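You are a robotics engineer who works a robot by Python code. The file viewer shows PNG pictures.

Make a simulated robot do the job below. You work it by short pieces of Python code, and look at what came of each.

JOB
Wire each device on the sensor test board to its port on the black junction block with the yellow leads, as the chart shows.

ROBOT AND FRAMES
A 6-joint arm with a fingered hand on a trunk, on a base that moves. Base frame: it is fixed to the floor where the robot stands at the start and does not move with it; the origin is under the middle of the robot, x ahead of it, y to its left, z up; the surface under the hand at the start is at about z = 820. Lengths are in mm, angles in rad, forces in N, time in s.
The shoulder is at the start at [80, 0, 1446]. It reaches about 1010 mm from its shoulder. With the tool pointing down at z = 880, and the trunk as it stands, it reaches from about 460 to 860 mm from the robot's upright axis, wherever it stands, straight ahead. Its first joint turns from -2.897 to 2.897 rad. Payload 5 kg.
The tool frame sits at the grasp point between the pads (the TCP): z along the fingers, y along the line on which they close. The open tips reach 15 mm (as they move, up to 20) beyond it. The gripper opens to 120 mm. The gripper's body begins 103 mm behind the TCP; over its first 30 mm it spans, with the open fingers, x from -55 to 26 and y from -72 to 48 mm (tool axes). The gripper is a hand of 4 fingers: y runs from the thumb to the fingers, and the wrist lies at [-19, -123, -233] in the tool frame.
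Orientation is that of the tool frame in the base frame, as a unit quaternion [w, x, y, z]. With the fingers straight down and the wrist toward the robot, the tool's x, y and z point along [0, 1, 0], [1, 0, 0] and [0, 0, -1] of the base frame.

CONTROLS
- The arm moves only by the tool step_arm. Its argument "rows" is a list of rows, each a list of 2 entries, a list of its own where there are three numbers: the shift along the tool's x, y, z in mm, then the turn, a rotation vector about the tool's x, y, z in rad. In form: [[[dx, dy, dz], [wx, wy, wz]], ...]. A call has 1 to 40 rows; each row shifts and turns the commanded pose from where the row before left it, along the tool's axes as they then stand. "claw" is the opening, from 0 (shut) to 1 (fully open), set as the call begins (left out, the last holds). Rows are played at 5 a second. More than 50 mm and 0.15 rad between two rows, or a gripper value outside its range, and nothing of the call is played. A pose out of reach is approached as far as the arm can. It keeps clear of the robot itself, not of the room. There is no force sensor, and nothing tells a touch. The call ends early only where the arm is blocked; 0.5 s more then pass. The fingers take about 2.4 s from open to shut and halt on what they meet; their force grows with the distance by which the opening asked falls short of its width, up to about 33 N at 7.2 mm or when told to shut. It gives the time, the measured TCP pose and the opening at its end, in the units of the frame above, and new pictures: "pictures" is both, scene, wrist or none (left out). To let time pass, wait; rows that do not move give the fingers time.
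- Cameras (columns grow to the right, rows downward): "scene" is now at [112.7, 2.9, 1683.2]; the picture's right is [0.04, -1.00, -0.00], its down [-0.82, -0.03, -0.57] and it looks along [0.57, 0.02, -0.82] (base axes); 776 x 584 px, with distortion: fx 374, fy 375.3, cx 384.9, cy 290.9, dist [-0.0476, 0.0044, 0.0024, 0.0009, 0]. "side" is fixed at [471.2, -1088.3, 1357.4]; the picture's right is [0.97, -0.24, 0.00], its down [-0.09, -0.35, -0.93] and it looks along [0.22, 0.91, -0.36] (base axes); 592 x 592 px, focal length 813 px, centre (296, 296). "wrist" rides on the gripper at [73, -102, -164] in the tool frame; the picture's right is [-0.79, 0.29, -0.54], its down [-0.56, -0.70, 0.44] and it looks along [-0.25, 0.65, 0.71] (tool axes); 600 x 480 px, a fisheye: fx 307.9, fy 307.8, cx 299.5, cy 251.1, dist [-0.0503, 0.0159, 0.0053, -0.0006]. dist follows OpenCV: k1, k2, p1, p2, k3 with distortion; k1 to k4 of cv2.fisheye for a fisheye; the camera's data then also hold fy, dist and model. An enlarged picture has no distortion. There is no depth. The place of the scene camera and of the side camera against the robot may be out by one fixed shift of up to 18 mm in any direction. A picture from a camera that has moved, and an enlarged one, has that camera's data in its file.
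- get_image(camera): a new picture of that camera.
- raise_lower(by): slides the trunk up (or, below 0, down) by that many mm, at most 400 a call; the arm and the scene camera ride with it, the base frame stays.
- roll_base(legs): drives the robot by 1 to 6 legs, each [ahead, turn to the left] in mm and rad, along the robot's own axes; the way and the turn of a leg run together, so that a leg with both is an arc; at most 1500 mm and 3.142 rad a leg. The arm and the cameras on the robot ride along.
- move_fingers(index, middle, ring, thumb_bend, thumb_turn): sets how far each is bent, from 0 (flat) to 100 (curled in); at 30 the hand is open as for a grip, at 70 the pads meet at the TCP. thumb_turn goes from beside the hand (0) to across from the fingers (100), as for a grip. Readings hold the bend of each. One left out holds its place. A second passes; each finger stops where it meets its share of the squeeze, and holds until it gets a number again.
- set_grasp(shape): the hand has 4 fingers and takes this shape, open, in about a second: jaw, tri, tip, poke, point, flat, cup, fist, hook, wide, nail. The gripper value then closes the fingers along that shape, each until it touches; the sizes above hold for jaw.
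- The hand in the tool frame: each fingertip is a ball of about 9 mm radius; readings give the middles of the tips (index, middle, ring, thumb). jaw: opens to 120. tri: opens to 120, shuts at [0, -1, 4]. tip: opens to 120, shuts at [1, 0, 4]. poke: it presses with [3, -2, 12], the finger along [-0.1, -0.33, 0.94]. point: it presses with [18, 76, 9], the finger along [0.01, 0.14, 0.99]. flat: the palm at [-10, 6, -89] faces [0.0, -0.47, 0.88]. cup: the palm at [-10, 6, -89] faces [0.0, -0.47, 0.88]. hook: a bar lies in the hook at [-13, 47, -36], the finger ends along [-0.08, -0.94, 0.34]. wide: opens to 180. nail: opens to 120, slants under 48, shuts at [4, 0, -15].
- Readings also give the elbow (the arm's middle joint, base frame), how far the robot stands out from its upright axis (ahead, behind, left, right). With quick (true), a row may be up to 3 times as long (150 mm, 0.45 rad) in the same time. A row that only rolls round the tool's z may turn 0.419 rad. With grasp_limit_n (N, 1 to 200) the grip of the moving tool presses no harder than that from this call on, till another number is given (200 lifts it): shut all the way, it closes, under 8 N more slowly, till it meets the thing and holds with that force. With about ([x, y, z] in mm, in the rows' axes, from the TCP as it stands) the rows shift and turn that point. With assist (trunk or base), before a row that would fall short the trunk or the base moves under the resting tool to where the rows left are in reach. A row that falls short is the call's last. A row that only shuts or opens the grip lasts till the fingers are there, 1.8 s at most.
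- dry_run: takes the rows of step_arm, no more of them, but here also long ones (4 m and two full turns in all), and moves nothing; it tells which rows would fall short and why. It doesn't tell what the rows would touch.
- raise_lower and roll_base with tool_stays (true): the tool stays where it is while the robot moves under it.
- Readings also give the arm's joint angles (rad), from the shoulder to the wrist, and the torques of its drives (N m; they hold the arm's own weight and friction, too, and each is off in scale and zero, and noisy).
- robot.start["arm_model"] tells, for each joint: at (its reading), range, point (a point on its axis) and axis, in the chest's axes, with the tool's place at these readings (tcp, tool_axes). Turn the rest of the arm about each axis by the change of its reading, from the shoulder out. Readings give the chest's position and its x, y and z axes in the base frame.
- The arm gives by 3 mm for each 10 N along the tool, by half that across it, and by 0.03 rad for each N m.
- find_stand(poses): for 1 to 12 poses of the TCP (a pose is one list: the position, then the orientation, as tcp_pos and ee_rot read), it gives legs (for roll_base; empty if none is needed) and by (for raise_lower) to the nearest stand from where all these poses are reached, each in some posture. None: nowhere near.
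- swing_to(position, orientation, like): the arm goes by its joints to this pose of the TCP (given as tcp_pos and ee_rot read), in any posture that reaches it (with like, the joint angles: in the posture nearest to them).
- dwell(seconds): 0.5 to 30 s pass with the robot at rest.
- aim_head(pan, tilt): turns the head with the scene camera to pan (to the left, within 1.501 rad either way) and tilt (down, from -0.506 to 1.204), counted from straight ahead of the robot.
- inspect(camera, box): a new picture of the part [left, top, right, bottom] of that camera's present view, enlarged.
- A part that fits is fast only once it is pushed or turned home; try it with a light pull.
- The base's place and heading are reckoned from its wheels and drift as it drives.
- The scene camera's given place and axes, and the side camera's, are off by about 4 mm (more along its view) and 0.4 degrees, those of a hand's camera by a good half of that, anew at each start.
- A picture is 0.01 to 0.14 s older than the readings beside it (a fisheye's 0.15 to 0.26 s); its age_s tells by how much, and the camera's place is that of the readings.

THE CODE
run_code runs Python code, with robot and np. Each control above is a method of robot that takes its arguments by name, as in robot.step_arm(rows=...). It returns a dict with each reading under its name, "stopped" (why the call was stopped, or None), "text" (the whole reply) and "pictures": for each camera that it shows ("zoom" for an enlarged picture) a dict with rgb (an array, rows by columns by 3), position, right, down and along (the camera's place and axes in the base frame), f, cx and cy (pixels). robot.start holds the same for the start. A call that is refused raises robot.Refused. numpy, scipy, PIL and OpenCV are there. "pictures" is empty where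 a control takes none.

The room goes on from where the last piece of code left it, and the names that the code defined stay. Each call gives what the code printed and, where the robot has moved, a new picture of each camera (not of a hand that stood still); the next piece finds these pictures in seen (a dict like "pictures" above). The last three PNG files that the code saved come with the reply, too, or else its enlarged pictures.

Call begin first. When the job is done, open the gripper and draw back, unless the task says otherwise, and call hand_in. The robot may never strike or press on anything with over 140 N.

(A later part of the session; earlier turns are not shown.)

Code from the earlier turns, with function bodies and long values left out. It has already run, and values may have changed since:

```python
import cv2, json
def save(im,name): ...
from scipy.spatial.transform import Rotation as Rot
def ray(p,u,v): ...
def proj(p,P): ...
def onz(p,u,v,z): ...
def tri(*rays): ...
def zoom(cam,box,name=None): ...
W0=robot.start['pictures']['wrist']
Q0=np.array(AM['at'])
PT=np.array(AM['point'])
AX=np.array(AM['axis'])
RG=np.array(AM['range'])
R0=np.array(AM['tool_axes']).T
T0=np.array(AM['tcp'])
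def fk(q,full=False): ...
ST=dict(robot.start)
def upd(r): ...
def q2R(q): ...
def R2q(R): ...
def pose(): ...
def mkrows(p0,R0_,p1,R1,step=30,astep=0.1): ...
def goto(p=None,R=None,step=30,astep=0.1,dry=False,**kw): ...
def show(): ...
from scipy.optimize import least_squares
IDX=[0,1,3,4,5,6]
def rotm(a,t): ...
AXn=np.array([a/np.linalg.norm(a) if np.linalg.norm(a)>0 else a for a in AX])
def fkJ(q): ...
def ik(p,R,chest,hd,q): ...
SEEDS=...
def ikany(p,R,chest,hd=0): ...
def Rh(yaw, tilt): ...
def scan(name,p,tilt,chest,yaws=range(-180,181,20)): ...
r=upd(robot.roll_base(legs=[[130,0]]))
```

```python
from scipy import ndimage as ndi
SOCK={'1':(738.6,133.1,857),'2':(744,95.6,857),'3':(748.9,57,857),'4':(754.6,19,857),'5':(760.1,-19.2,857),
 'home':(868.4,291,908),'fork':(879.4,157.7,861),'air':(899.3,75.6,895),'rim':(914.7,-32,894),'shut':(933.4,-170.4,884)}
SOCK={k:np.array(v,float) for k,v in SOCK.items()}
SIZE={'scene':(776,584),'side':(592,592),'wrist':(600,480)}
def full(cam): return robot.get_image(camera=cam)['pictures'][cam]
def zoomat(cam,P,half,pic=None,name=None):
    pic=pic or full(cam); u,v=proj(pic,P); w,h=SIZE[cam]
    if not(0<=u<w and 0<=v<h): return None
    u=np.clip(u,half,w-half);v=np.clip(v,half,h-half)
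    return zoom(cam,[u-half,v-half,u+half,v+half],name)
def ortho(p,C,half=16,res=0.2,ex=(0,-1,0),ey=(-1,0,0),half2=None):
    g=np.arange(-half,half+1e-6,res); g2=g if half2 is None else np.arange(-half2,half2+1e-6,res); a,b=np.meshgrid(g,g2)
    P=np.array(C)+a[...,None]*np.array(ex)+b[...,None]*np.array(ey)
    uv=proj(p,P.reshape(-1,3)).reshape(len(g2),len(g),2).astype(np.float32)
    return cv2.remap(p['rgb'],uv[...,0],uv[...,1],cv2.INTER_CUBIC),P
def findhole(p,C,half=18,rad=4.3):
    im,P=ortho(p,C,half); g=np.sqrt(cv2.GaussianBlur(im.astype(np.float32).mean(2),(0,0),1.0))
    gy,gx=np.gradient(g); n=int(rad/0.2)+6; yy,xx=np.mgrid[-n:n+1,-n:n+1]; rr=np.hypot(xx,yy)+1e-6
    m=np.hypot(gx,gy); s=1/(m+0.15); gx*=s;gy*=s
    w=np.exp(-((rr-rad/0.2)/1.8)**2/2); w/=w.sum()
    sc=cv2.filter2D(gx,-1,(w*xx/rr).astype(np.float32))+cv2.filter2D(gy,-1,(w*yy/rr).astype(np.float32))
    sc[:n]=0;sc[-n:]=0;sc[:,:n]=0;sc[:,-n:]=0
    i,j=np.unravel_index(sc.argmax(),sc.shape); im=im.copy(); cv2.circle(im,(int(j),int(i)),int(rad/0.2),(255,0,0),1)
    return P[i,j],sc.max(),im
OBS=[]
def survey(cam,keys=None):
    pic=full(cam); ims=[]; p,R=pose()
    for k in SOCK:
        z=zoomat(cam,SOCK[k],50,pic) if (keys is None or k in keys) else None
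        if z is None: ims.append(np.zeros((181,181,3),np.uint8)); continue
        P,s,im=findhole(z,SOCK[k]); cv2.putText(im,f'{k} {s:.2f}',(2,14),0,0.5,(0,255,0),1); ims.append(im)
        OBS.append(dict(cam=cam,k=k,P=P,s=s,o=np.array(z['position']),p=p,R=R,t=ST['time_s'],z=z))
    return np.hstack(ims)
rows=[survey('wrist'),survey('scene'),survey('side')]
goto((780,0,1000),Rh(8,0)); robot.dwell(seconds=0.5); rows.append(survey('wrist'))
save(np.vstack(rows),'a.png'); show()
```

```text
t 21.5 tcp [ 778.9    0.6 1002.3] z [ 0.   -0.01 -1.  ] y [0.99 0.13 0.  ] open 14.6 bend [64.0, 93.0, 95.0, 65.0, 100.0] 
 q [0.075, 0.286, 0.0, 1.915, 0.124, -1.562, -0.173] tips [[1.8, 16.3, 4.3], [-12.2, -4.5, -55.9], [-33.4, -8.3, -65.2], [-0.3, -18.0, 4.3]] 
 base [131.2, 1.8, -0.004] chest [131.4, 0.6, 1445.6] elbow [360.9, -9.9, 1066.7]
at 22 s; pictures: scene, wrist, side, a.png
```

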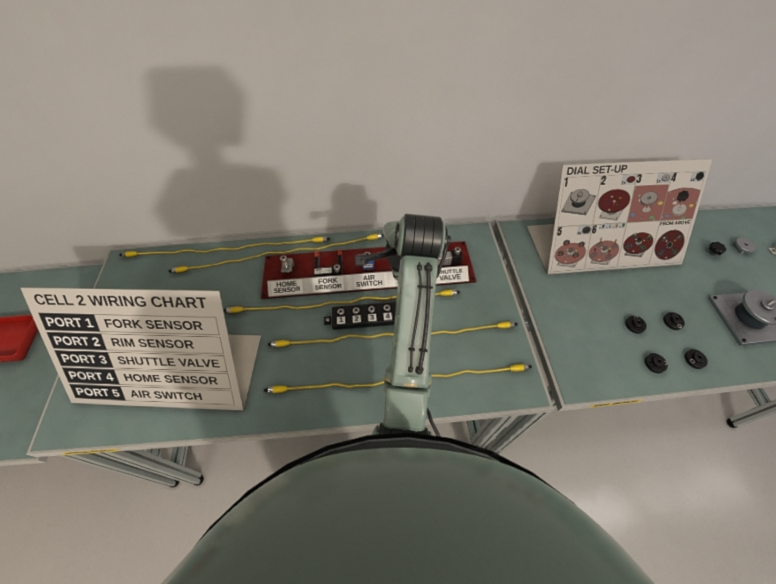

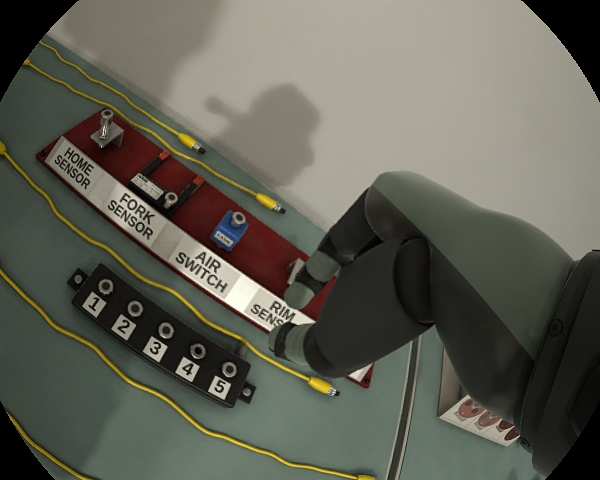

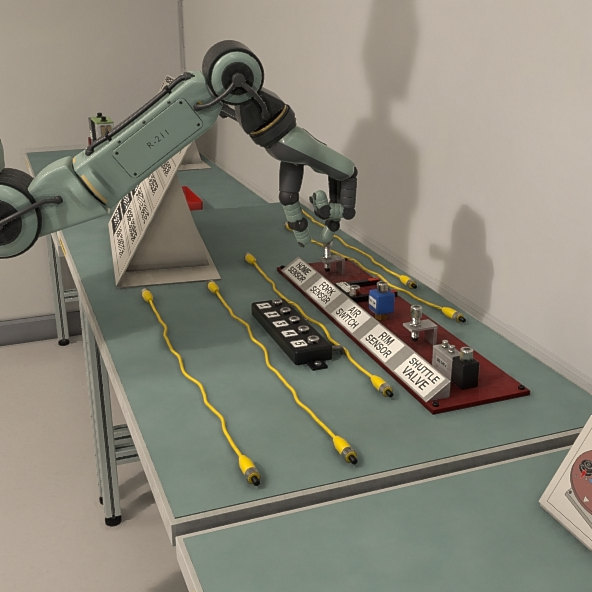

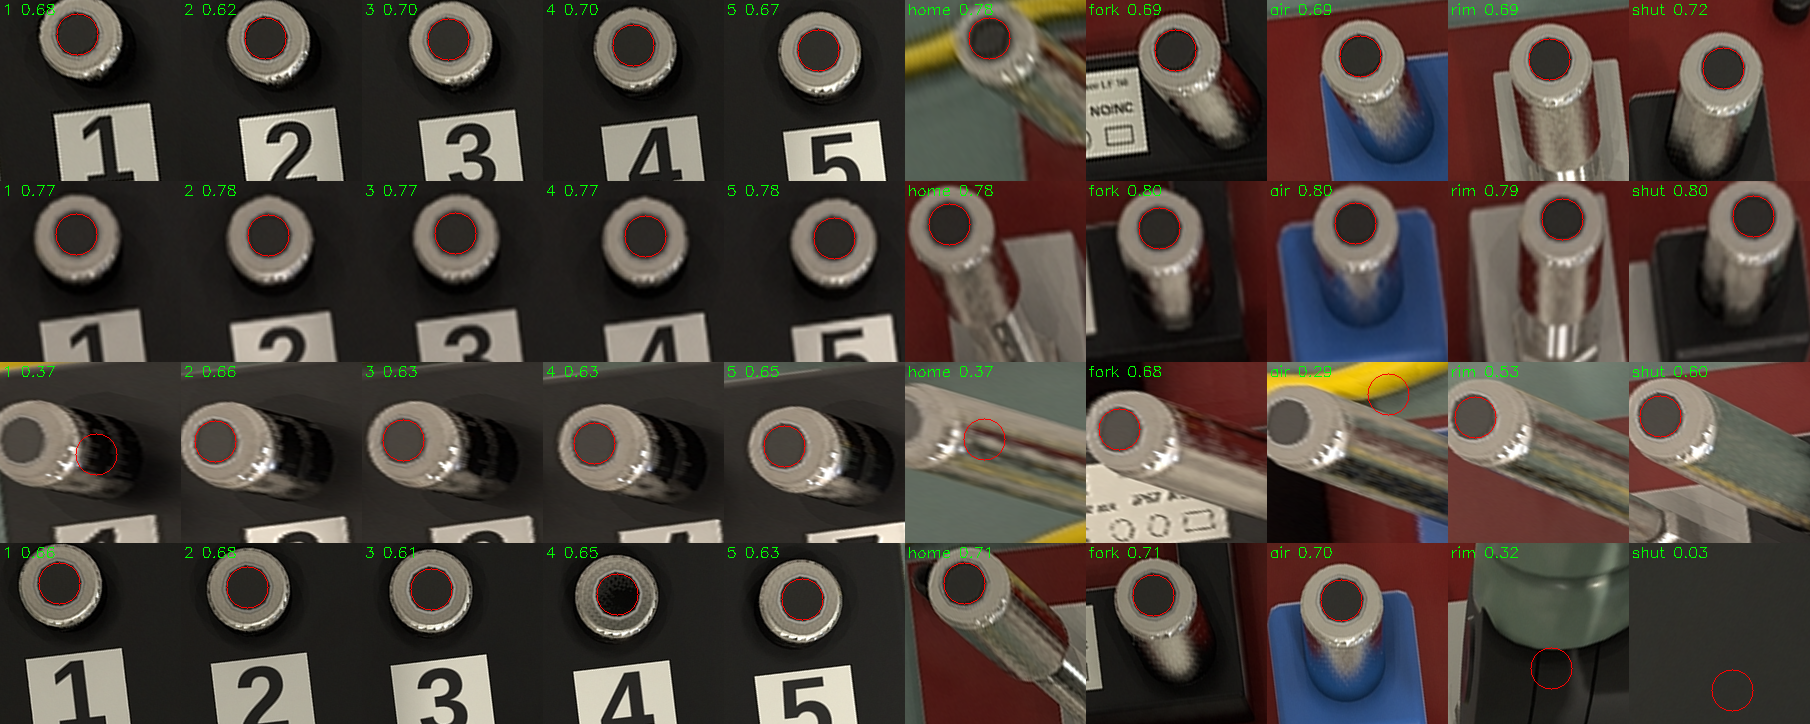

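```python
def settle(t=0.5): return upd(robot.dwell(seconds=t))
settle(); show()
for k in SOCK: SOCK[k]+=np.array([3,0,5.])
rows=[survey('side')]
for p,y,t in [((800,60,1000),8,25),((850,-120,1010),8,25),((850,-60,1020),50,-20),((800,0,1000),60,-50),((880,120,1020),70,-50)]:
    d=goto(p,Rh(y,t),dry=True); print(d.split('\n')[0])
    if 'every row' not in d: continue
    goto(p,Rh(y,t)); settle(0.8); show(); rows.append(survey('wrist'))
save(np.vstack(rows),'a.png')
```

```text
t 22.5 tcp [ 778.4    0.2 1002.3] z [ 0.01 -0.   -1.  ] y [0.99 0.13 0.01] open 14.6 bend [64.0, 93.0, 95.0, 65.0, 100.0] 
 q [0.077, 0.284, 0.0, 1.916, 0.126, -1.559, -0.173] tips [[1.8, 16.3, 4.3], [-12.2, -4.5, -55.9], [-33.4, -8.3, -65.2], [-0.3, -18.0, 4.3]] 
 base [131.2, 1.8, -0.004] chest [131.3, 0.4, 1445.6] elbow [359.9, -13.2, 1066.0]
every row is in reach
t 24.7 tcp [799.2  60.5 999.5] z [-0.06  0.42 -0.91] y [ 0.99  0.14 -0.  ] open 14.6 bend [64.0, 93.0, 95.0, 65.0, 100.0] 
 q [0.147, 0.339, 0.0, 1.728, 0.518, -1.496, -0.023] tips [[1.8, 16.3, 4.3], [-12.2, -4.5, -55.9], [-33.4, -8.3, -65.2], [-0.3, -18.0, 4.3]] 
 base [131.2, 1.8, -0.004] chest [131.2, 0.3, 1445.6] elbow [382.0, -24.1, 1072.6]
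every row is in reach
t 27.4 tcp [ 849.5 -118.5 1008.7] z [-0.06  0.42 -0.9 ] y [0.99 0.14 0.01] open 14.6 bend [64.0, 93.0, 95.0, 65.0, 100.0] 
 q [0.442, 0.586, 0.0, 1.34, 0.665, -1.527, -0.326] tips [[1.8, 16.3, 4.3], [-12.2, -4.5, -55.9], [-33.4, -8.3, -65.2], [-0.3, -18.0, 4.3]] 
 base [131.2, 1.8, -0.004] chest [131.4, -0.6, 1445.9] elbow [441.4, -109.4, 1127.5]
every row is in reach
t 30.9 tcp [ 851.8  -61.5 1019.4] z [ 0.26 -0.22 -0.94] y [ 0.64  0.77 -0.  ] open 14.6 bend [64.0, 93.0, 95.0, 65.0, 100.0] 
 q [0.22, 0.471, 0.0, 1.653, 0.421, -1.531, -1.098] tips [[1.8, 16.3, 4.3], [-12.2, -4.5, -55.9], [-33.4, -8.3, -65.2], [-0.3, -18.0, 4.3]] 
 base [131.2, 1.8, -0.004] chest [131.2, -0.3, 1445.9] elbow [422.4, -49.1, 1102.5]
every row is in reach
t 33.4 tcp [ 798.8   -1.1 1000.5] z [ 0.66 -0.39 -0.64] y [ 0.5   0.86 -0.  ] open 14.6 bend [64.0, 93.0, 95.0, 65.0, 100.0] 
 q [0.061, 0.065, 0.0, 1.991, 0.304, -1.07, -1.419] tips [[1.8, 16.3, 4.3], [-12.2, -4.5, -55.9], [-33.4, -8.3, -65.2], [-0.3, -18.0, 4.3]] 
 base [131.2, 1.8, -0.004] chest [131.1, -0.2, 1445.9] elbow [274.6, -5.1, 1040.0]
every row is in reach
t 35.6 tcp [ 881.3  120.  1021.2] z [ 0.72 -0.26 -0.64] y [0.34 0.94 0.01] open 14.6 bend [64.0, 93.0, 95.0, 65.0, 100.0] 
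 q [-0.129, 0.293, 0.0, 1.745, 0.302, -1.045, -1.412] tips [[1.8, 16.3, 4.3], [-12.2, -4.5, -55.9], [-33.4, -8.3, -65.2], [-0.3, -18.0, 4.3]] 
 base [131.2, 1.8, -0.004] chest [131.2, -0.3, 1445.9] elbow [363.9, 18.9, 1068.0]
at 36 s; pictures: scene, wrist, side, a.png
```

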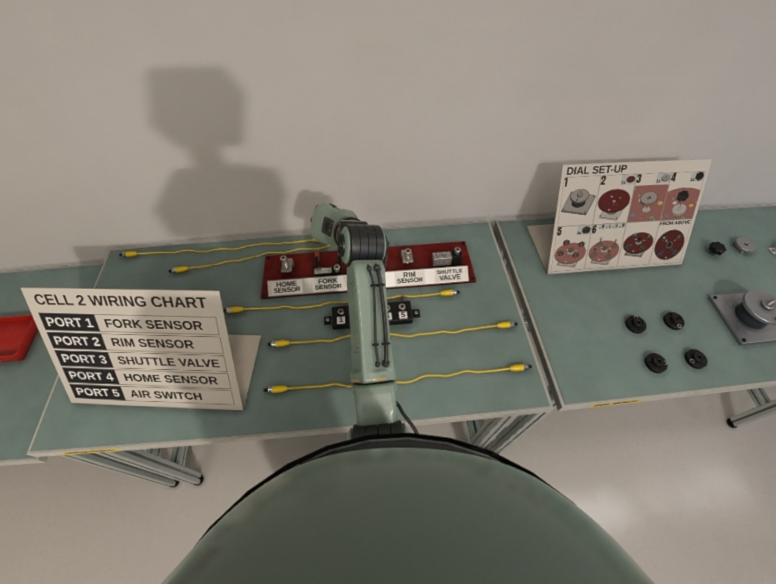

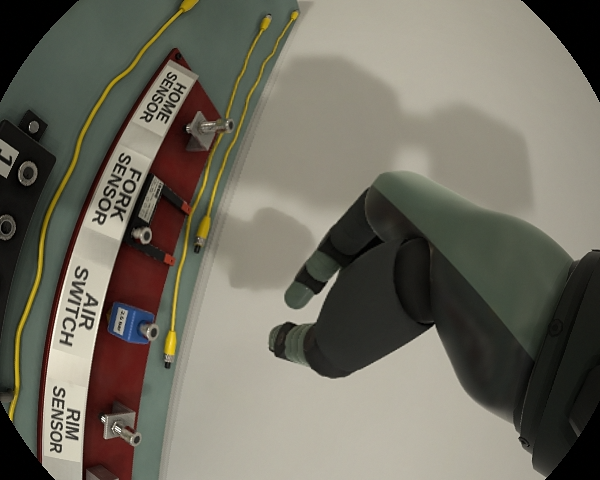

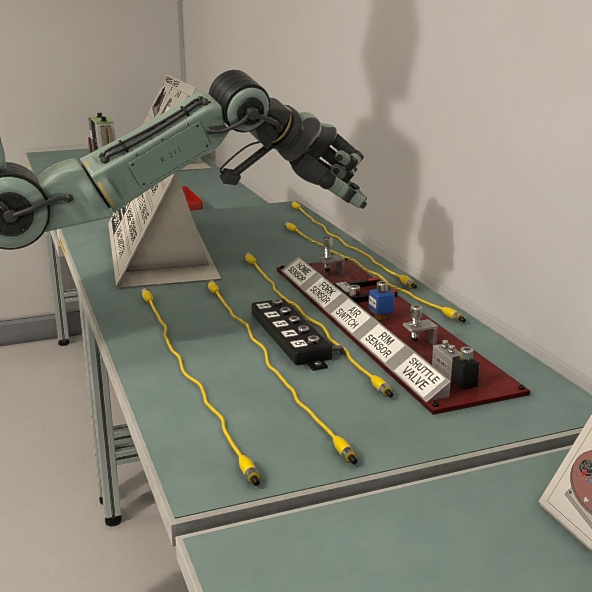

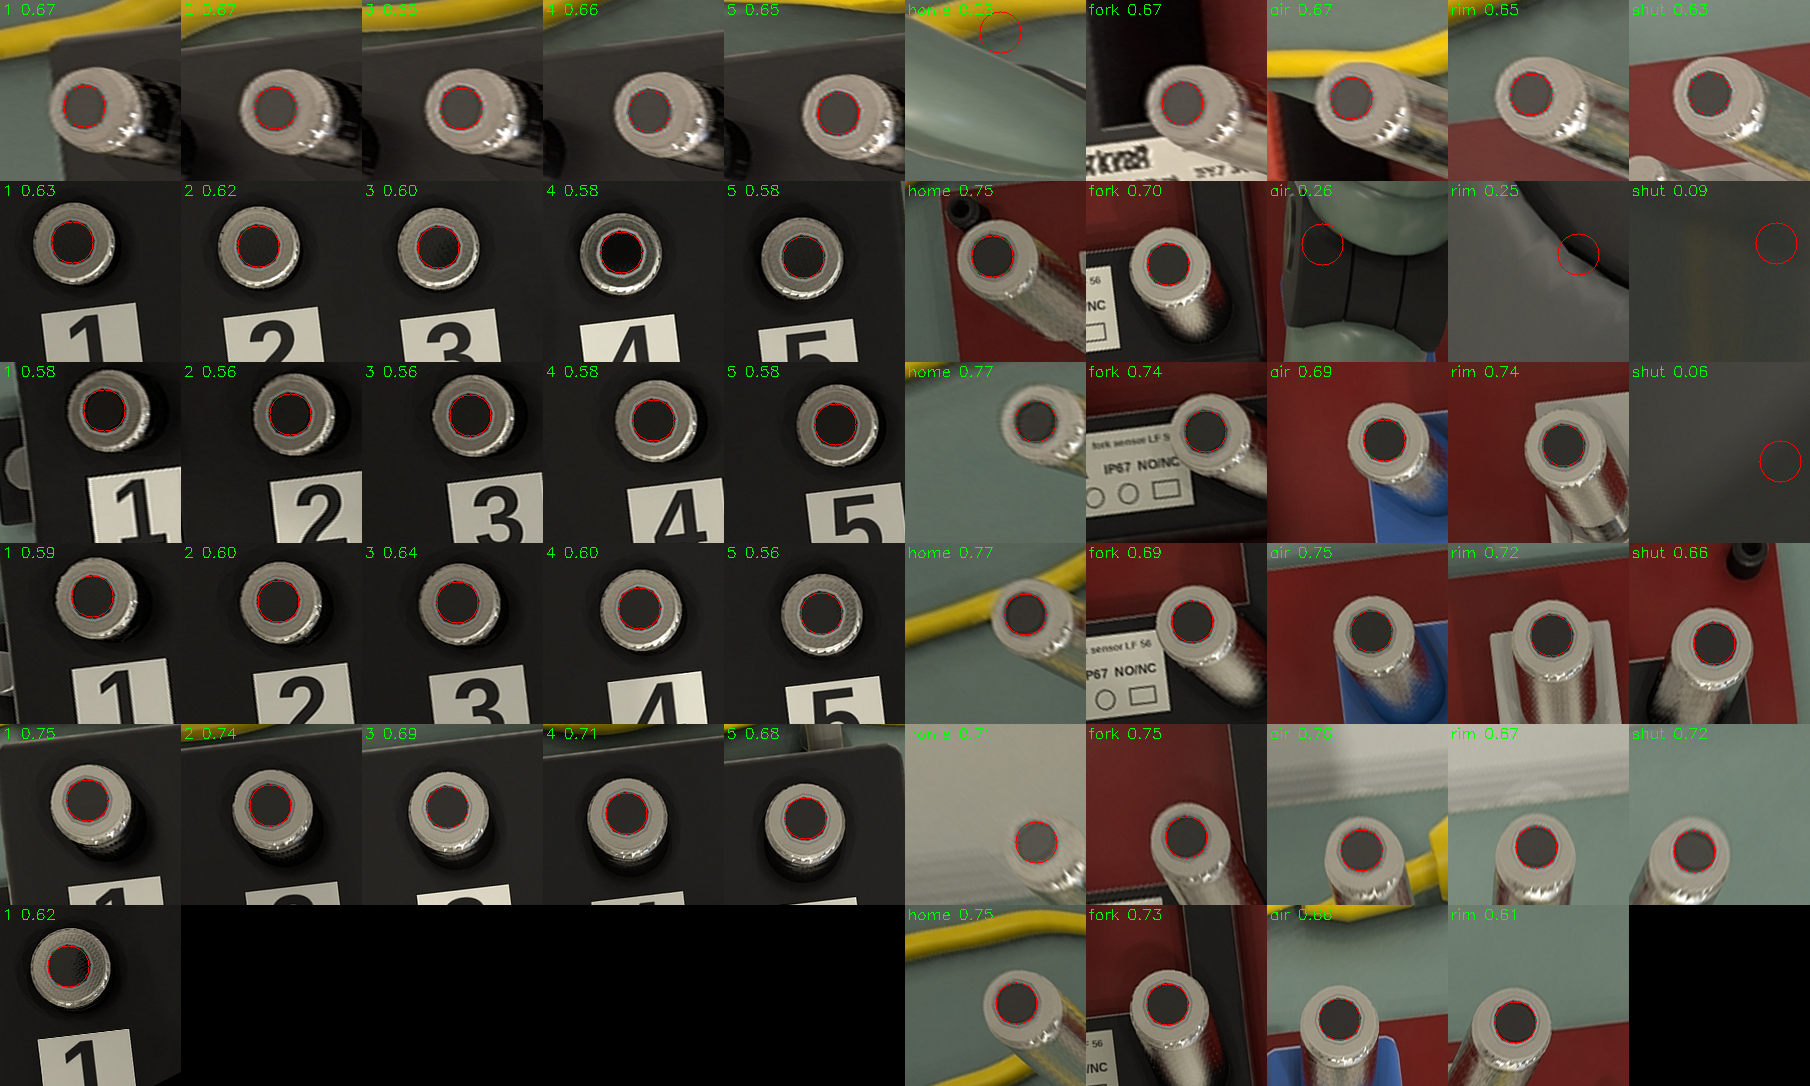

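```python
KEYS=list(SOCK)
good=[o for o in OBS if o['s']>0.5]
views=sorted({(o['cam'],o['t']) for o in good if o['cam']!='side'})
def resid(x):
    S_=x[:30].reshape(10,3); dw=x[30:36]; ds=x[36:42]; dv=x[42:].reshape(-1,6); out=[]
    for o in good:
        d=o['P']-o['o']; d/=np.linalg.norm(d); c=o['o'].copy()
        if o['cam']=='side':
            c=c+ds[:3]; d=Rot.from_rotvec(ds[3:]).apply(d)
        else:
            e=dv[views.index((o['cam'],o['t']))]
            if o['cam']=='wrist':
                c=c+o['R']@dw[:3]; d=Rot.from_rotvec(o['R']@dw[3:]).apply(d)
            Re=Rot.from_rotvec(e[3:]); d=Re.apply(d)
            c=(o['p']+Re.apply(c-o['p']) if o['cam']=='wrist' else c)+e[:3]
        out.append(np.cross(S_[KEYS.index(o['k'])]-c,d)/0.2)
    out.append(dw/np.array([2.5]*3+[0.004]*3)); out.append(ds/np.array([10]*3+[0.007]*3))
    for v,e in zip(views,dv): out.append(e/(np.array([0.5]*3+[0.003]*3) if v[0]=='wrist' else np.array([10]*3+[0.007]*3)))
    out.append((S_[:5,2]-S_[:5,2].mean())/0.05)
    return np.concatenate(out)
x0=np.r_[np.array([SOCK[k] for k in KEYS]).ravel(),np.zeros(12+6*len(views))]
sol=least_squares(resid,x0,x_scale='jac'); x=sol.x
print(np.sqrt(np.mean(sol.fun[:3*len(good)]**2))*0.2)
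for i,k in enumerate(KEYS): SOCK[k]=x[3*i:3*i+3].copy(); print(k,SOCK[k])
DW=x[30:36].copy();DS=x[36:42].copy()
print('wrist',DW[:3],DW[3:]*1000,'side',DS[:3],DS[3:]*1000)
for v,e in zip(views,x[42:].reshape(-1,6)):
    print(v,e[:3],e[3:]*1000)
    if v[0]=='scene': DC=e.copy()
print(np.diff(np.array([SOCK[k] for k in '12345']),axis=0))
```

```text
0.05174296294063483
1 [751.22 140.1  850.94]
2 [756.1  100.49 850.93]
3 [761.04  60.87 850.94]
4 [765.97  21.35 850.94]
5 [770.83 -18.27 850.94]
home [883.65 303.42 900.69]
fork [893.02 165.   853.35]
air [911.68  79.8  889.23]
rim [925.52 -32.01 890.11]
shut [ 942.61 -170.49  881.08]
wrist [-0.18  0.11  1.35] [-3.71 -0.16 -4.85] side [ 14.16  11.35 -15.88] [ 2.45  2.91 -1.28]
('scene', 19.7) [12.65  1.03 -8.09] [ 5.63  6.23 -1.65]
('wrist', 19.7) [-1.18 -0.35  0.81] [ 0.77 -0.46  1.98]
('wrist', 21.5) [ 0.5  -0.43 -0.24] [-1.75 -0.86  1.11]
('wrist', 24.7) [ 0.61 -0.02 -0.21] [-1.27 -1.06  0.24]
('wrist', 27.4) [0.05 0.78 0.01] [ 0.56  0.13 -0.16]
('wrist', 30.9) [ 0.22  0.42 -0.1 ] [-0.13 -1.11 -0.75]
('wrist', 33.4) [-0.08 -0.29 -0.87] [-0.45  2.67 -0.8 ]
('wrist', 35.6) [-0.19 -0.14  0.67] [1.78 0.01 1.02]
[[  4.88 -39.62  -0.  ]
 [  4.94 -39.61   0.  ]
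 [  4.92 -39.52  -0.  ]
 [  4.86 -39.62  -0.  ]]
at 36 s; pictures: none, as the robot has not moved
```

```python
def fix(p,cam):
    p=dict(p)
    if cam=='wrist':
        R=pose()[1]; dt=R@DW[:3]; dr=R@DW[3:]
    else:
        e=DS if cam=='side' else DC; dt,dr=e[:3],e[3:]
    p['position']=np.array(p['position'])+dt
    for k in('right','down','along'): p[k]=Rot.from_rotvec(dr).apply(np.array(p[k]))
    return p
def look(cam,P,half,name=None):
    z=zoomat(cam,P,half,fix(full(cam),cam),name)
    return None if z is None else fix(z,cam)
goto((760,100,1020),Rh(7,0)); goto((680,200,930),Rh(7,35)); settle(); show()
Pb=np.array([675,290,828.])
zw=look('wrist',Pb,60,'a.png'); zs=look('side',Pb,40,'b.png'); zc=look('scene',Pb,40,'c.png')
```

```text
t 41.1 tcp [680.1 198.8 929.9] z [-0.07  0.57 -0.82] y [ 0.99  0.12 -0.  ] open 14.6 bend [64.0, 93.0, 95.0, 65.0, 100.0] 
 q [-0.098, -0.014, 0.0, 1.913, 0.527, -1.218, 0.175] tips [[1.8, 16.3, 4.3], [-12.2, -4.5, -55.9], [-33.4, -8.3, -65.2], [-0.3, -18.0, 4.3]] 
 base [131.2, 1.8, -0.004] chest [131.1, -0.2, 1445.9] elbow [243.3, 3.3, 1034.6]
at 41 s; pictures: scene, wrist, side, a.png, b.png, c.png
```

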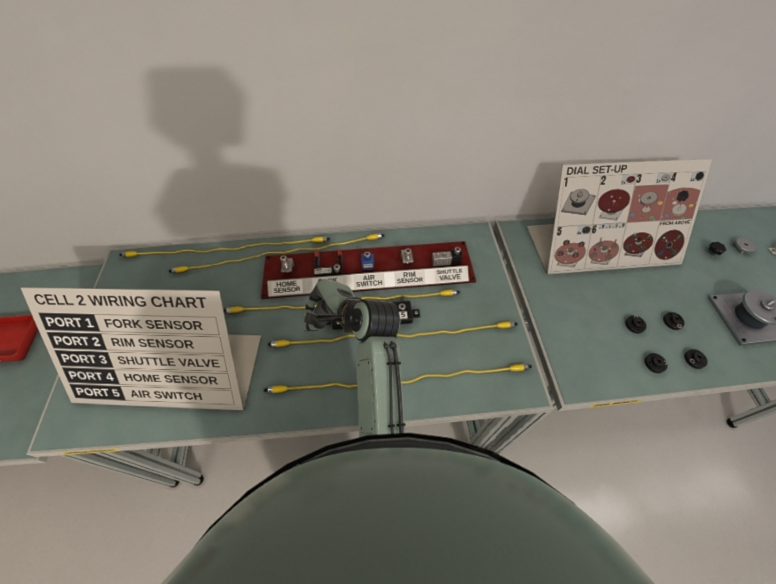

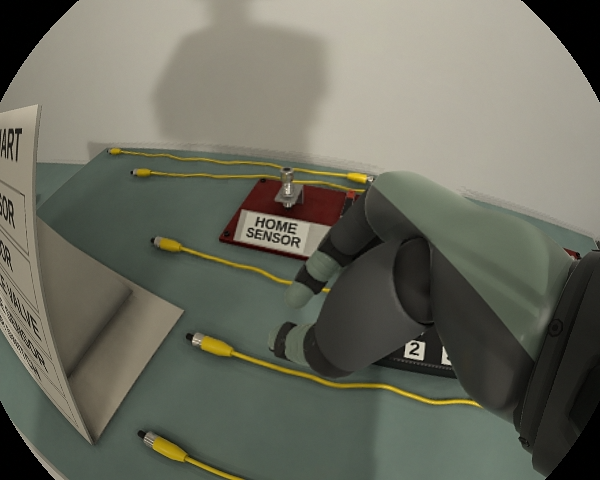

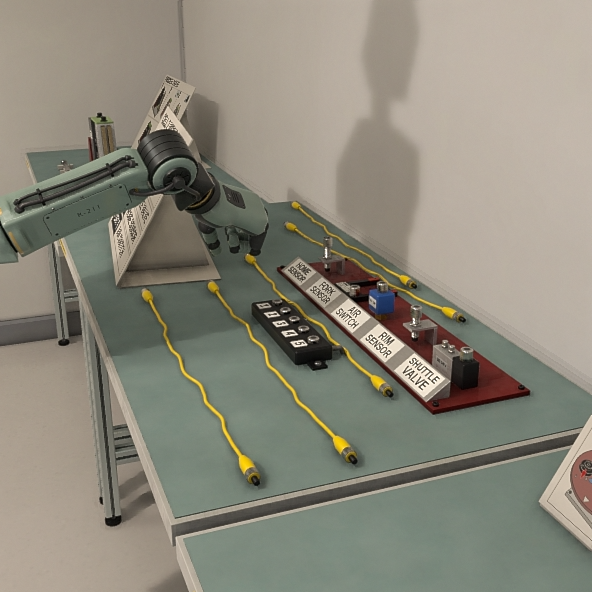

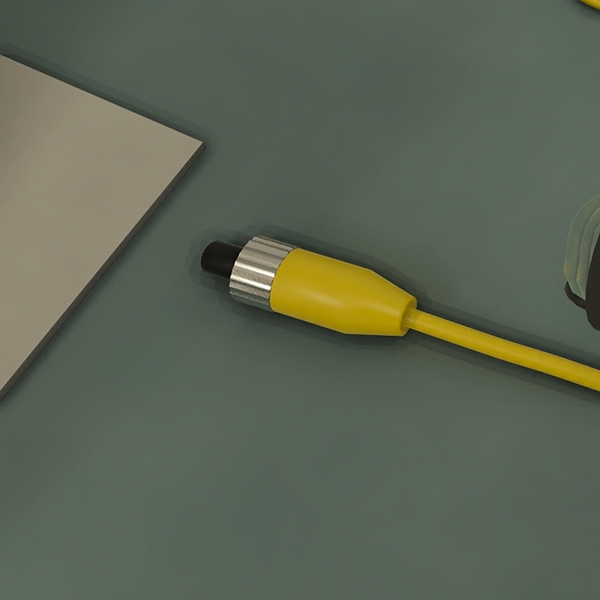

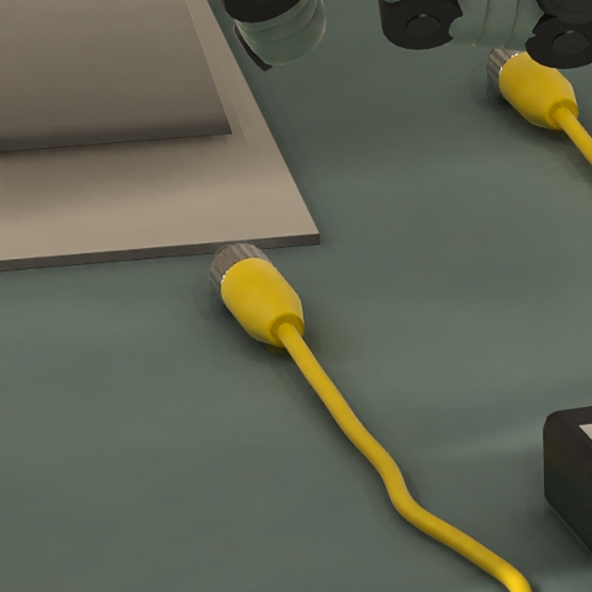

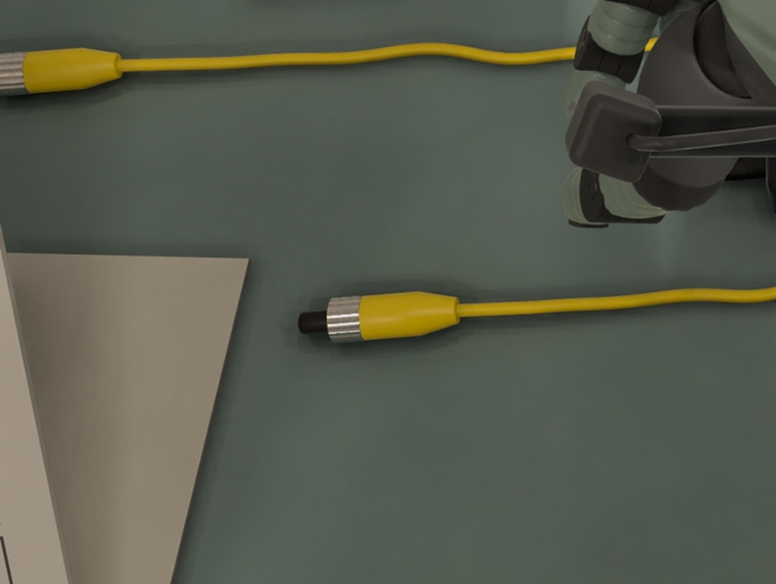

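```python
rear,e=tri(ray(zw,409,317),ray(zs,287,331),ray(zc,457,310)); print(rear,e)
print('chart base corner',tri(ray(zw,203,142),ray(zs,319,235),ray(zc,249,259)))
tip=onz(zc,303,323,rear[2]); print(tip,onz(zw,209,256,rear[2]),np.linalg.norm(tip-rear))
def sideview(p,C,t,half=40,half2=15,res=0.1):
    v=C-p['position']; n=np.cross(t,v); n/=np.linalg.norm(n)
    im,_=ortho(p,C,half,res,t,n,half2); return im
t=(tip-rear)/np.linalg.norm(tip-rear); C=tip-30*t
ims=[]
for p in (zw,zc):
    im=sideview(p,C,t).copy()
    for a in range(0,801,50): cv2.line(im,(a,0),(a,15),(255,255,255),1); cv2.putText(im,str(70-a//10),(a-8,30),0,0.4,(255,255,255),1)
    for b in range(0,301,50): cv2.line(im,(0,b),(15,b),(255,255,255),1)
    ims.append(im)
save(np.vstack(ims),'a.png')
```

```text
[669.22 265.16 827.85] [0.66 0.27 0.67]
chart base corner (array([689.26, 343.85, 823.11]), array([1.17, 0.28, 1.  ]))
[662.38 316.79 827.85] [662.54 319.5  827.85] 52.084203080077245
at 41 s; pictures: a.png
```

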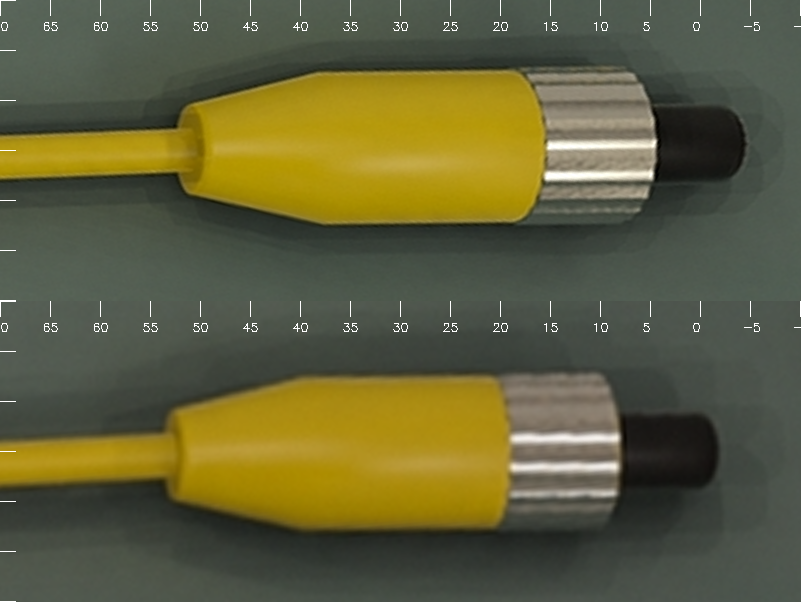

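```python
ZT=820.0
PIN=np.array([1.0,-0.8,4.0])   # pinch centre in the tool frame
def hand(c,n=3,**kw): return upd(robot.step_arm(rows=[[[0,0,0],[0,0,0]]]*n,claw=c,**kw))
def pinch_to(P,R,**kw): return goto(np.array(P)-R@PIN,R,**kw)
tB=np.array([-0.127,0.992,0]); tipB=np.array([662.3,319.0,827.7])
G=tipB-32*tB; Rg=Rh(7.3,35)
hand(0.3)
pinch_to(G+[0,0,60],Rg); pinch_to(G+[0,0,15],Rg,step=15); settle(); show()
zw=look('wrist',G,60,'a.png'); zs=look('side',G+[0,-30,10],50,'b.png'); zc=look('scene',G+[0,-30,10],40,'c.png')
```

```text
t 45.4 tcp [666.2 284.3 843.6] z [-0.07  0.57 -0.82] y [0.99 0.13 0.01] open 34.1 bend [57.0, 93.0, 95.0, 58.0, 100.0] 
 q [-0.323, -0.019, 0.0, 1.66, 0.456, -0.881, 0.246] tips [[1.6, 27.0, 5.2], [-12.2, -4.5, -55.9], [-33.4, -8.3, -65.2], [0.3, -28.6, 3.6]] 
 base [131.2, 1.8, -0.004] chest [130.5, 0.3, 1445.4] elbow [241.7, 11.1, 1040.6]
at 45 s; pictures: scene, wrist, side, a.png, b.png, c.png
```

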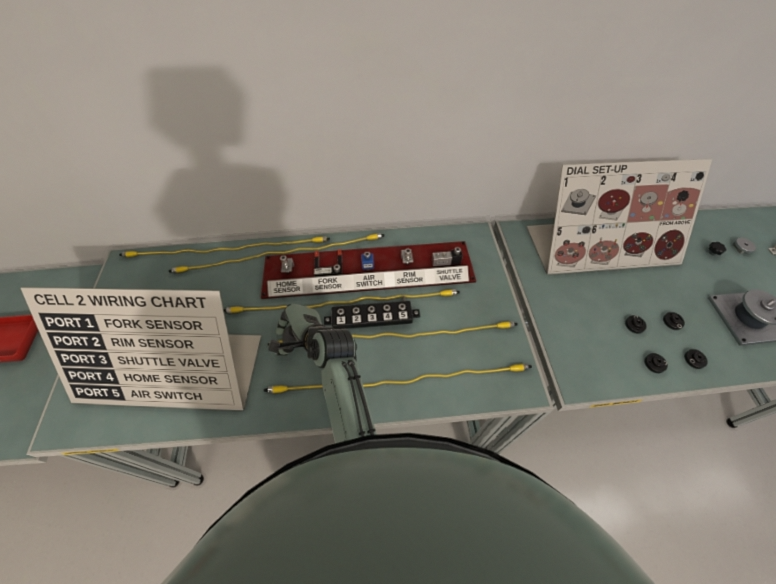

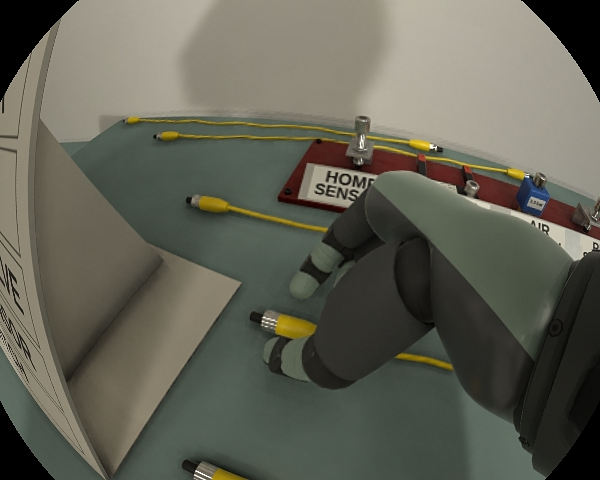

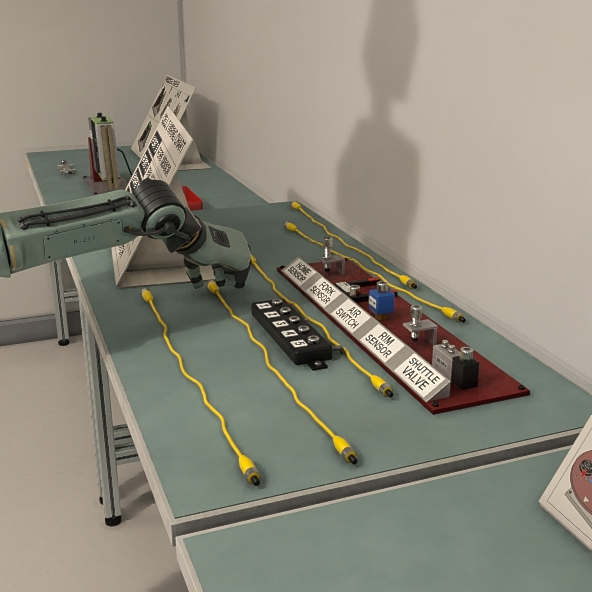

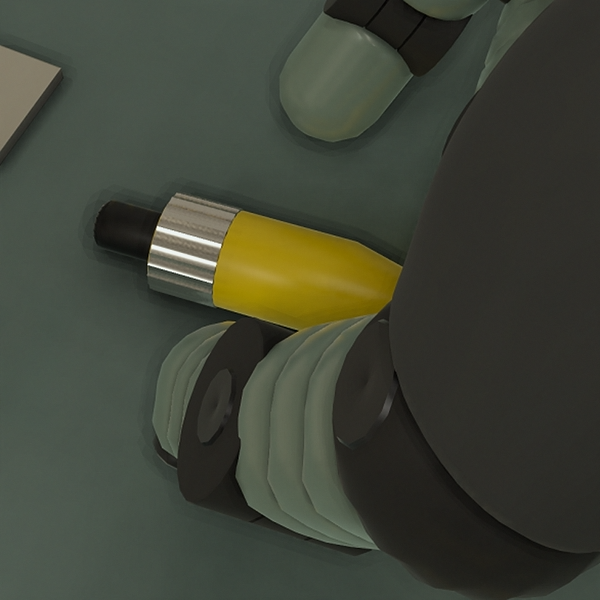

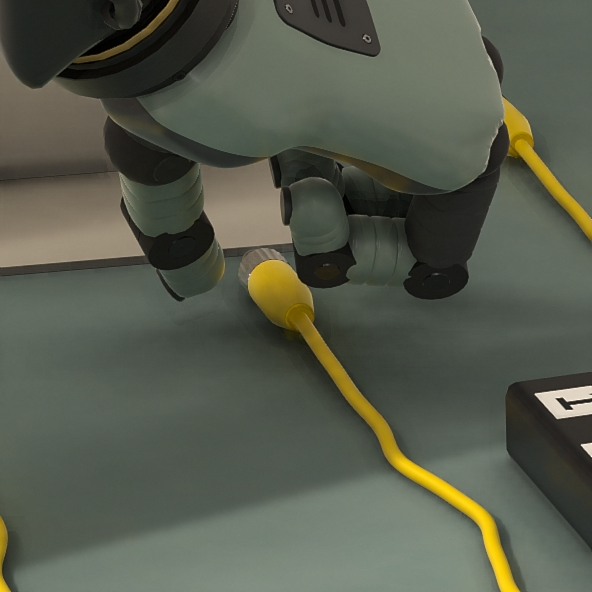

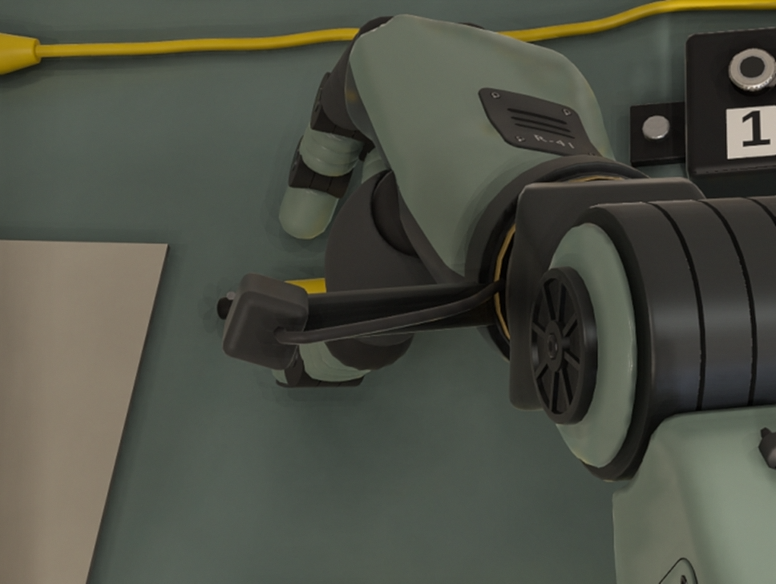

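```python
p,R=pose()
def onplane(pic,u,v,P0,n):
    o,d=ray(pic,u,v); return o+d*((P0-o)@n)/(d@n)
for xx in(-40,-44):
  for uv in [(436,281),(325,272),(436,299),(325,288)]:
    P=onplane(zs,*uv,p+xx*R[:,0],R[:,0]); print(xx,uv,R.T@(P-p),P[2])
for uv in [(174,249),(182,301)]:
    P=onplane(zs,*uv,p+(-9 if uv[1]<260 else -3)*R[:,0],R[:,0]); print(uv,R.T@(P-p),P[2])
print([p+R@np.array(f) for f in ST['fingertips']])
print(proj(zs,p+R@np.array(ST['fingertips'][3])),proj(zs,p+R@np.array(ST['fingertips'][2])),proj(zw,p+R@np.array(ST['fingertips'][0])),proj(zw,p+R@np.array(ST['fingertips'][3])))
print(onz(zw,104,224,827.7))
```

```text
-40 (436, 281) [-40.    33.86 -30.57] 845.8071021659462
-40 (325, 272) [-40.    -1.92 -43.53] 856.1764489288178
-40 (436, 299) [-40.    35.34 -21.  ] 837.9930464383817
-40 (325, 288) [-40.    -0.8  -35.23] 849.3969926699889
-44 (436, 281) [-44.   31.8 -36.6] 848.4296011498691
-44 (325, 272) [-44.    -3.79 -49.5 ] 858.7440904874697
-44 (436, 299) [-44.    33.27 -27.09] 840.6568844755681
-44 (325, 288) [-44.    -2.68 -41.24] 852.0004998934317
(174, 249) [ -9.   -36.79 -20.54] 854.9866633555021
(182, 301) [ -3.   -28.85  16.37] 828.2963469396756
[array([692.41, 292.15, 840.44]), array([667.08, 241.9 , 882.27]), array([666.35, 218.91, 877.66]), array([637.56, 282.8 , 840.64])]
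[184.77 267.49] [307.56 212.64] [341.45  91.63] [239.49 412.58]
[661.54 320.09 827.7 ]
at 45 s; pictures: none, as the robot has not moved
```

```python
G=np.array([661.8,320,827.7])-32*tB
pinch_to(G+[0,0,6],Rg,step=5); settle(); show()
pinch_to(G+[0,0,2.5],Rg,step=3); settle(); show()
def tipsW():
    p,R=pose(); f=np.array(ST['fingertips']); return p+R@f[0],p+R@f[3]
print(tipsW())
hand(0.0,n=6,grasp_limit_n=20); show(); print(tipsW())
zw=look('wrist',G,60); zs=look('side',G+[0,-30,10],50); save(np.hstack([zw['rgb'][:592],zs['rgb']]),'a.png')
goto(pose()[0]+[0,0,40],Rg,step=10); settle(); show()
zw=look('wrist',G+[0,0,40],60); zs=look('side',G+[0,-30,40],50); save(np.hstack([zw['rgb'][:592],zs['rgb']]),'b.png')
```

```text
t 46.6 tcp [667.8 286.3 838.4] z [-0.07  0.57 -0.82] y [ 0.99  0.13 -0.  ] open 34.1 bend [57.0, 93.0, 95.0, 58.0, 100.0] 
 q [-0.33, -0.012, 0.0, 1.634, 0.449, -0.864, 0.258] tips [[1.6, 27.0, 5.2], [-12.2, -4.5, -55.9], [-33.4, -8.3, -65.2], [0.3, -28.6, 3.6]] 
 base [131.2, 1.8, -0.004] chest [130.5, 0.3, 1445.4] elbow [241.6, 11.5, 1038.4]
t 47.6 tcp [669.1 284.4 835.6] z [-0.07  0.57 -0.82] y [ 0.99  0.13 -0.  ] open 36.1 bend [57.0, 93.0, 95.0, 58.0, 100.0] 
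 q [-0.33, -0.012, 0.0, 1.628, 0.443, -0.864, 0.257] tips [[1.6, 27.0, 5.2], [-12.2, -4.5, -55.9], [-33.4, -8.3, -65.2], [2.0, -27.5, 3.3]] 
 base [131.2, 1.8, -0.004] chest [129.5, 0.3, 1444.9] elbow [241.6, 11.5, 1038.4]
(array([695.34, 292.04, 832.16]), array([641.37, 284.45, 834.13]))
t 49.3 tcp [667.6 284.8 835. ] z [-0.08  0.57 -0.82] y [ 0.99  0.12 -0.01] open 6.0 bend [70.0, 94.0, 96.0, 65.0, 100.0] 
 q [-0.33, -0.012, 0.0, 1.63, 0.443, -0.869, 0.258] tips [[4.0, 7.1, 4.9], [-12.0, -4.4, -57.6], [-32.7, -7.8, -66.5], [3.1, -18.8, 3.8]] 
 base [131.2, 1.8, -0.004] chest [129.2, 0.4, 1444.9] elbow [241.6, 11.5, 1038.4]
(array([673.87, 291.72, 833.22]), array([648.35, 287.13, 833.78]))
t 51.2 tcp [667.3 284.  871.8] z [-0.07  0.56 -0.82] y [0.99 0.13 0.01] open 0.2 bend [70.0, 96.0, 98.0, 71.0, 100.0] 
 q [-0.33, -0.019, 0.0, 1.744, 0.414, -0.956, 0.298] tips [[7.1, 2.6, 4.7], [-12.3, -4.0, -62.0], [-33.0, -7.6, -70.3], [0.0, -8.4, 2.7]] 
 base [131.2, 1.8, -0.004] chest [130.1, 0.6, 1446.5] elbow [238.9, 8.4, 1039.6]
at 51 s; pictures: scene, wrist, side, a.png, b.png
```

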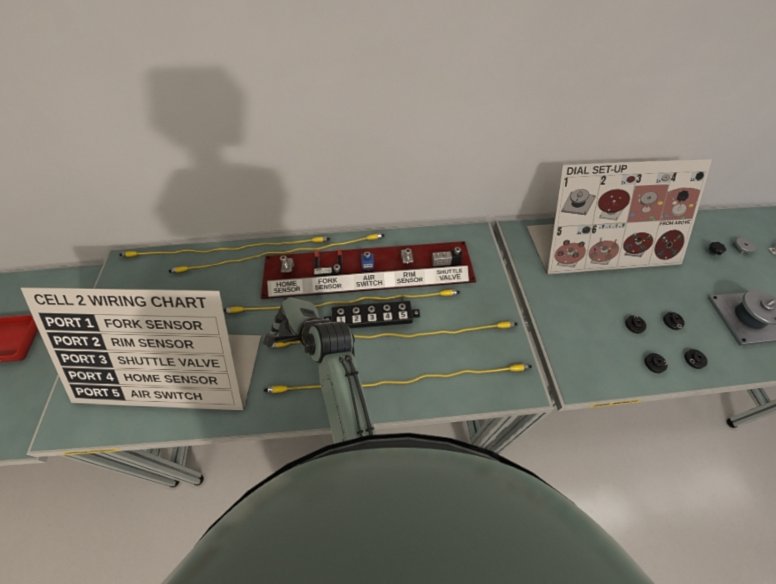

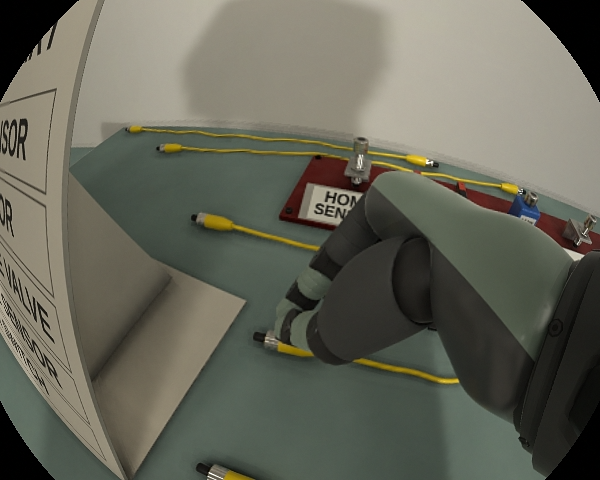

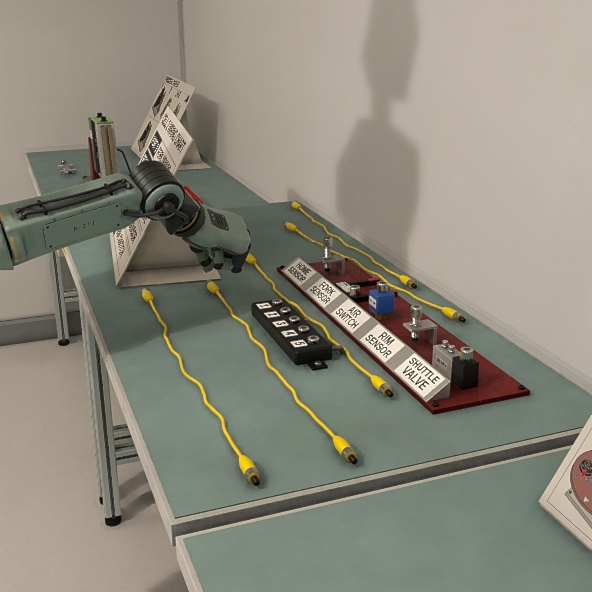

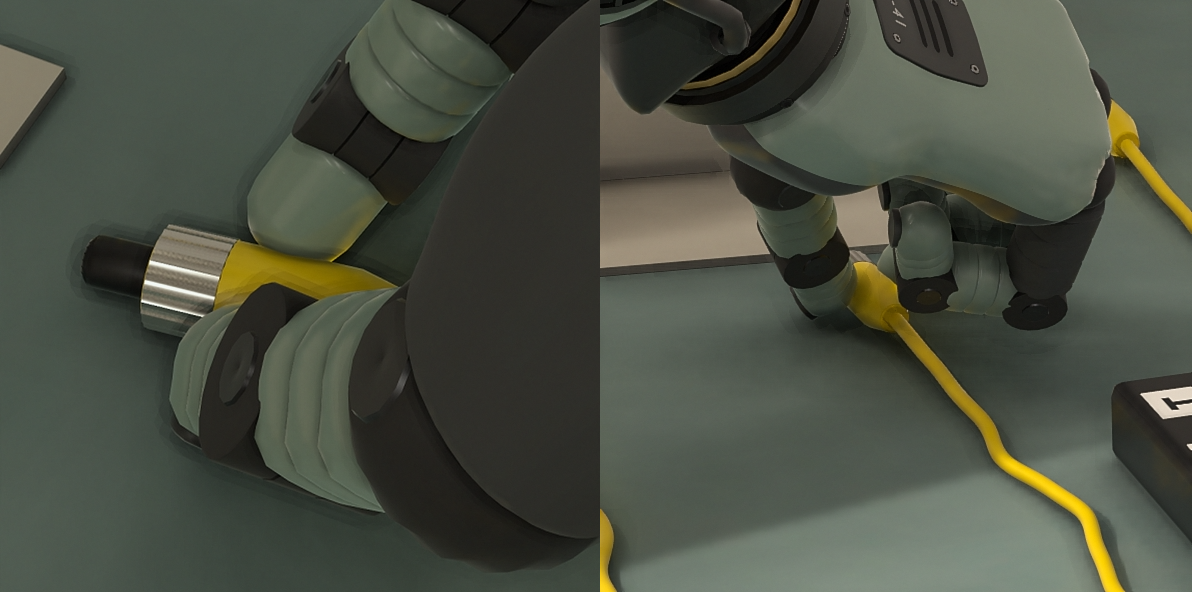

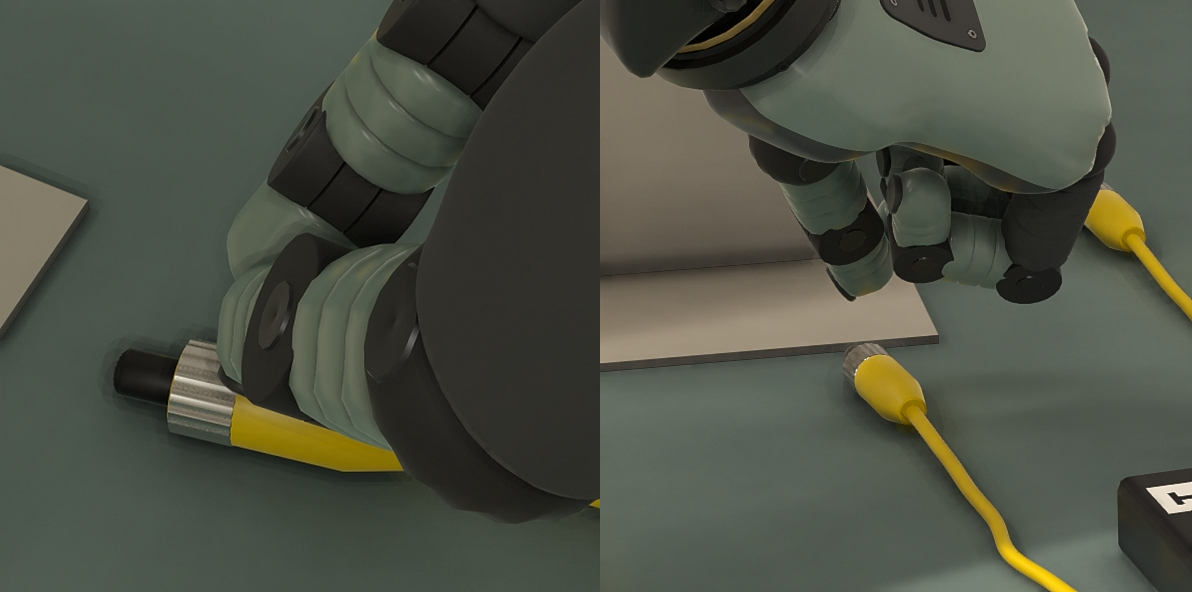

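```python
goto(pose()[0]+[0,-20,60],Rh(7,0)); upd(robot.set_grasp(shape='nail')); hand(0.22,n=8); settle(); show()
p,R=pose()
zs=look('side',p+[0,0,30],50,'a.png'); zw=look('wrist',p+[0,0,15],60,'b.png')
f=np.array(ST['fingertips']); print([proj(zs,p+R@a) for a in f])
```

```text
t 58.4 tcp [668.3 265.8 930.9] z [-0.    0.01 -1.  ] y [0.99 0.12 0.  ] open 26.7 bend [71.0, 93.0, 95.0, 48.0, 100.0] 
 q [-0.597, 0.119, 0.0, 1.916, -0.276, -1.445, 0.435] tips [[4.1, 23.2, -15.0], [-11.1, -4.0, -55.4], [-33.3, -8.0, -66.7], [2.7, -22.9, -17.3]] 
 base [131.2, 1.8, -0.004] chest [130.2, 0.6, 1446.5] elbow [284.0, 50.0, 1047.4]
[array([371.7 , 334.91]), array([289.92, 223.15]), array([295.24, 205.41]), array([219.17, 344.9 ])]
at 58 s; pictures: scene, wrist, side, a.png, b.png
```

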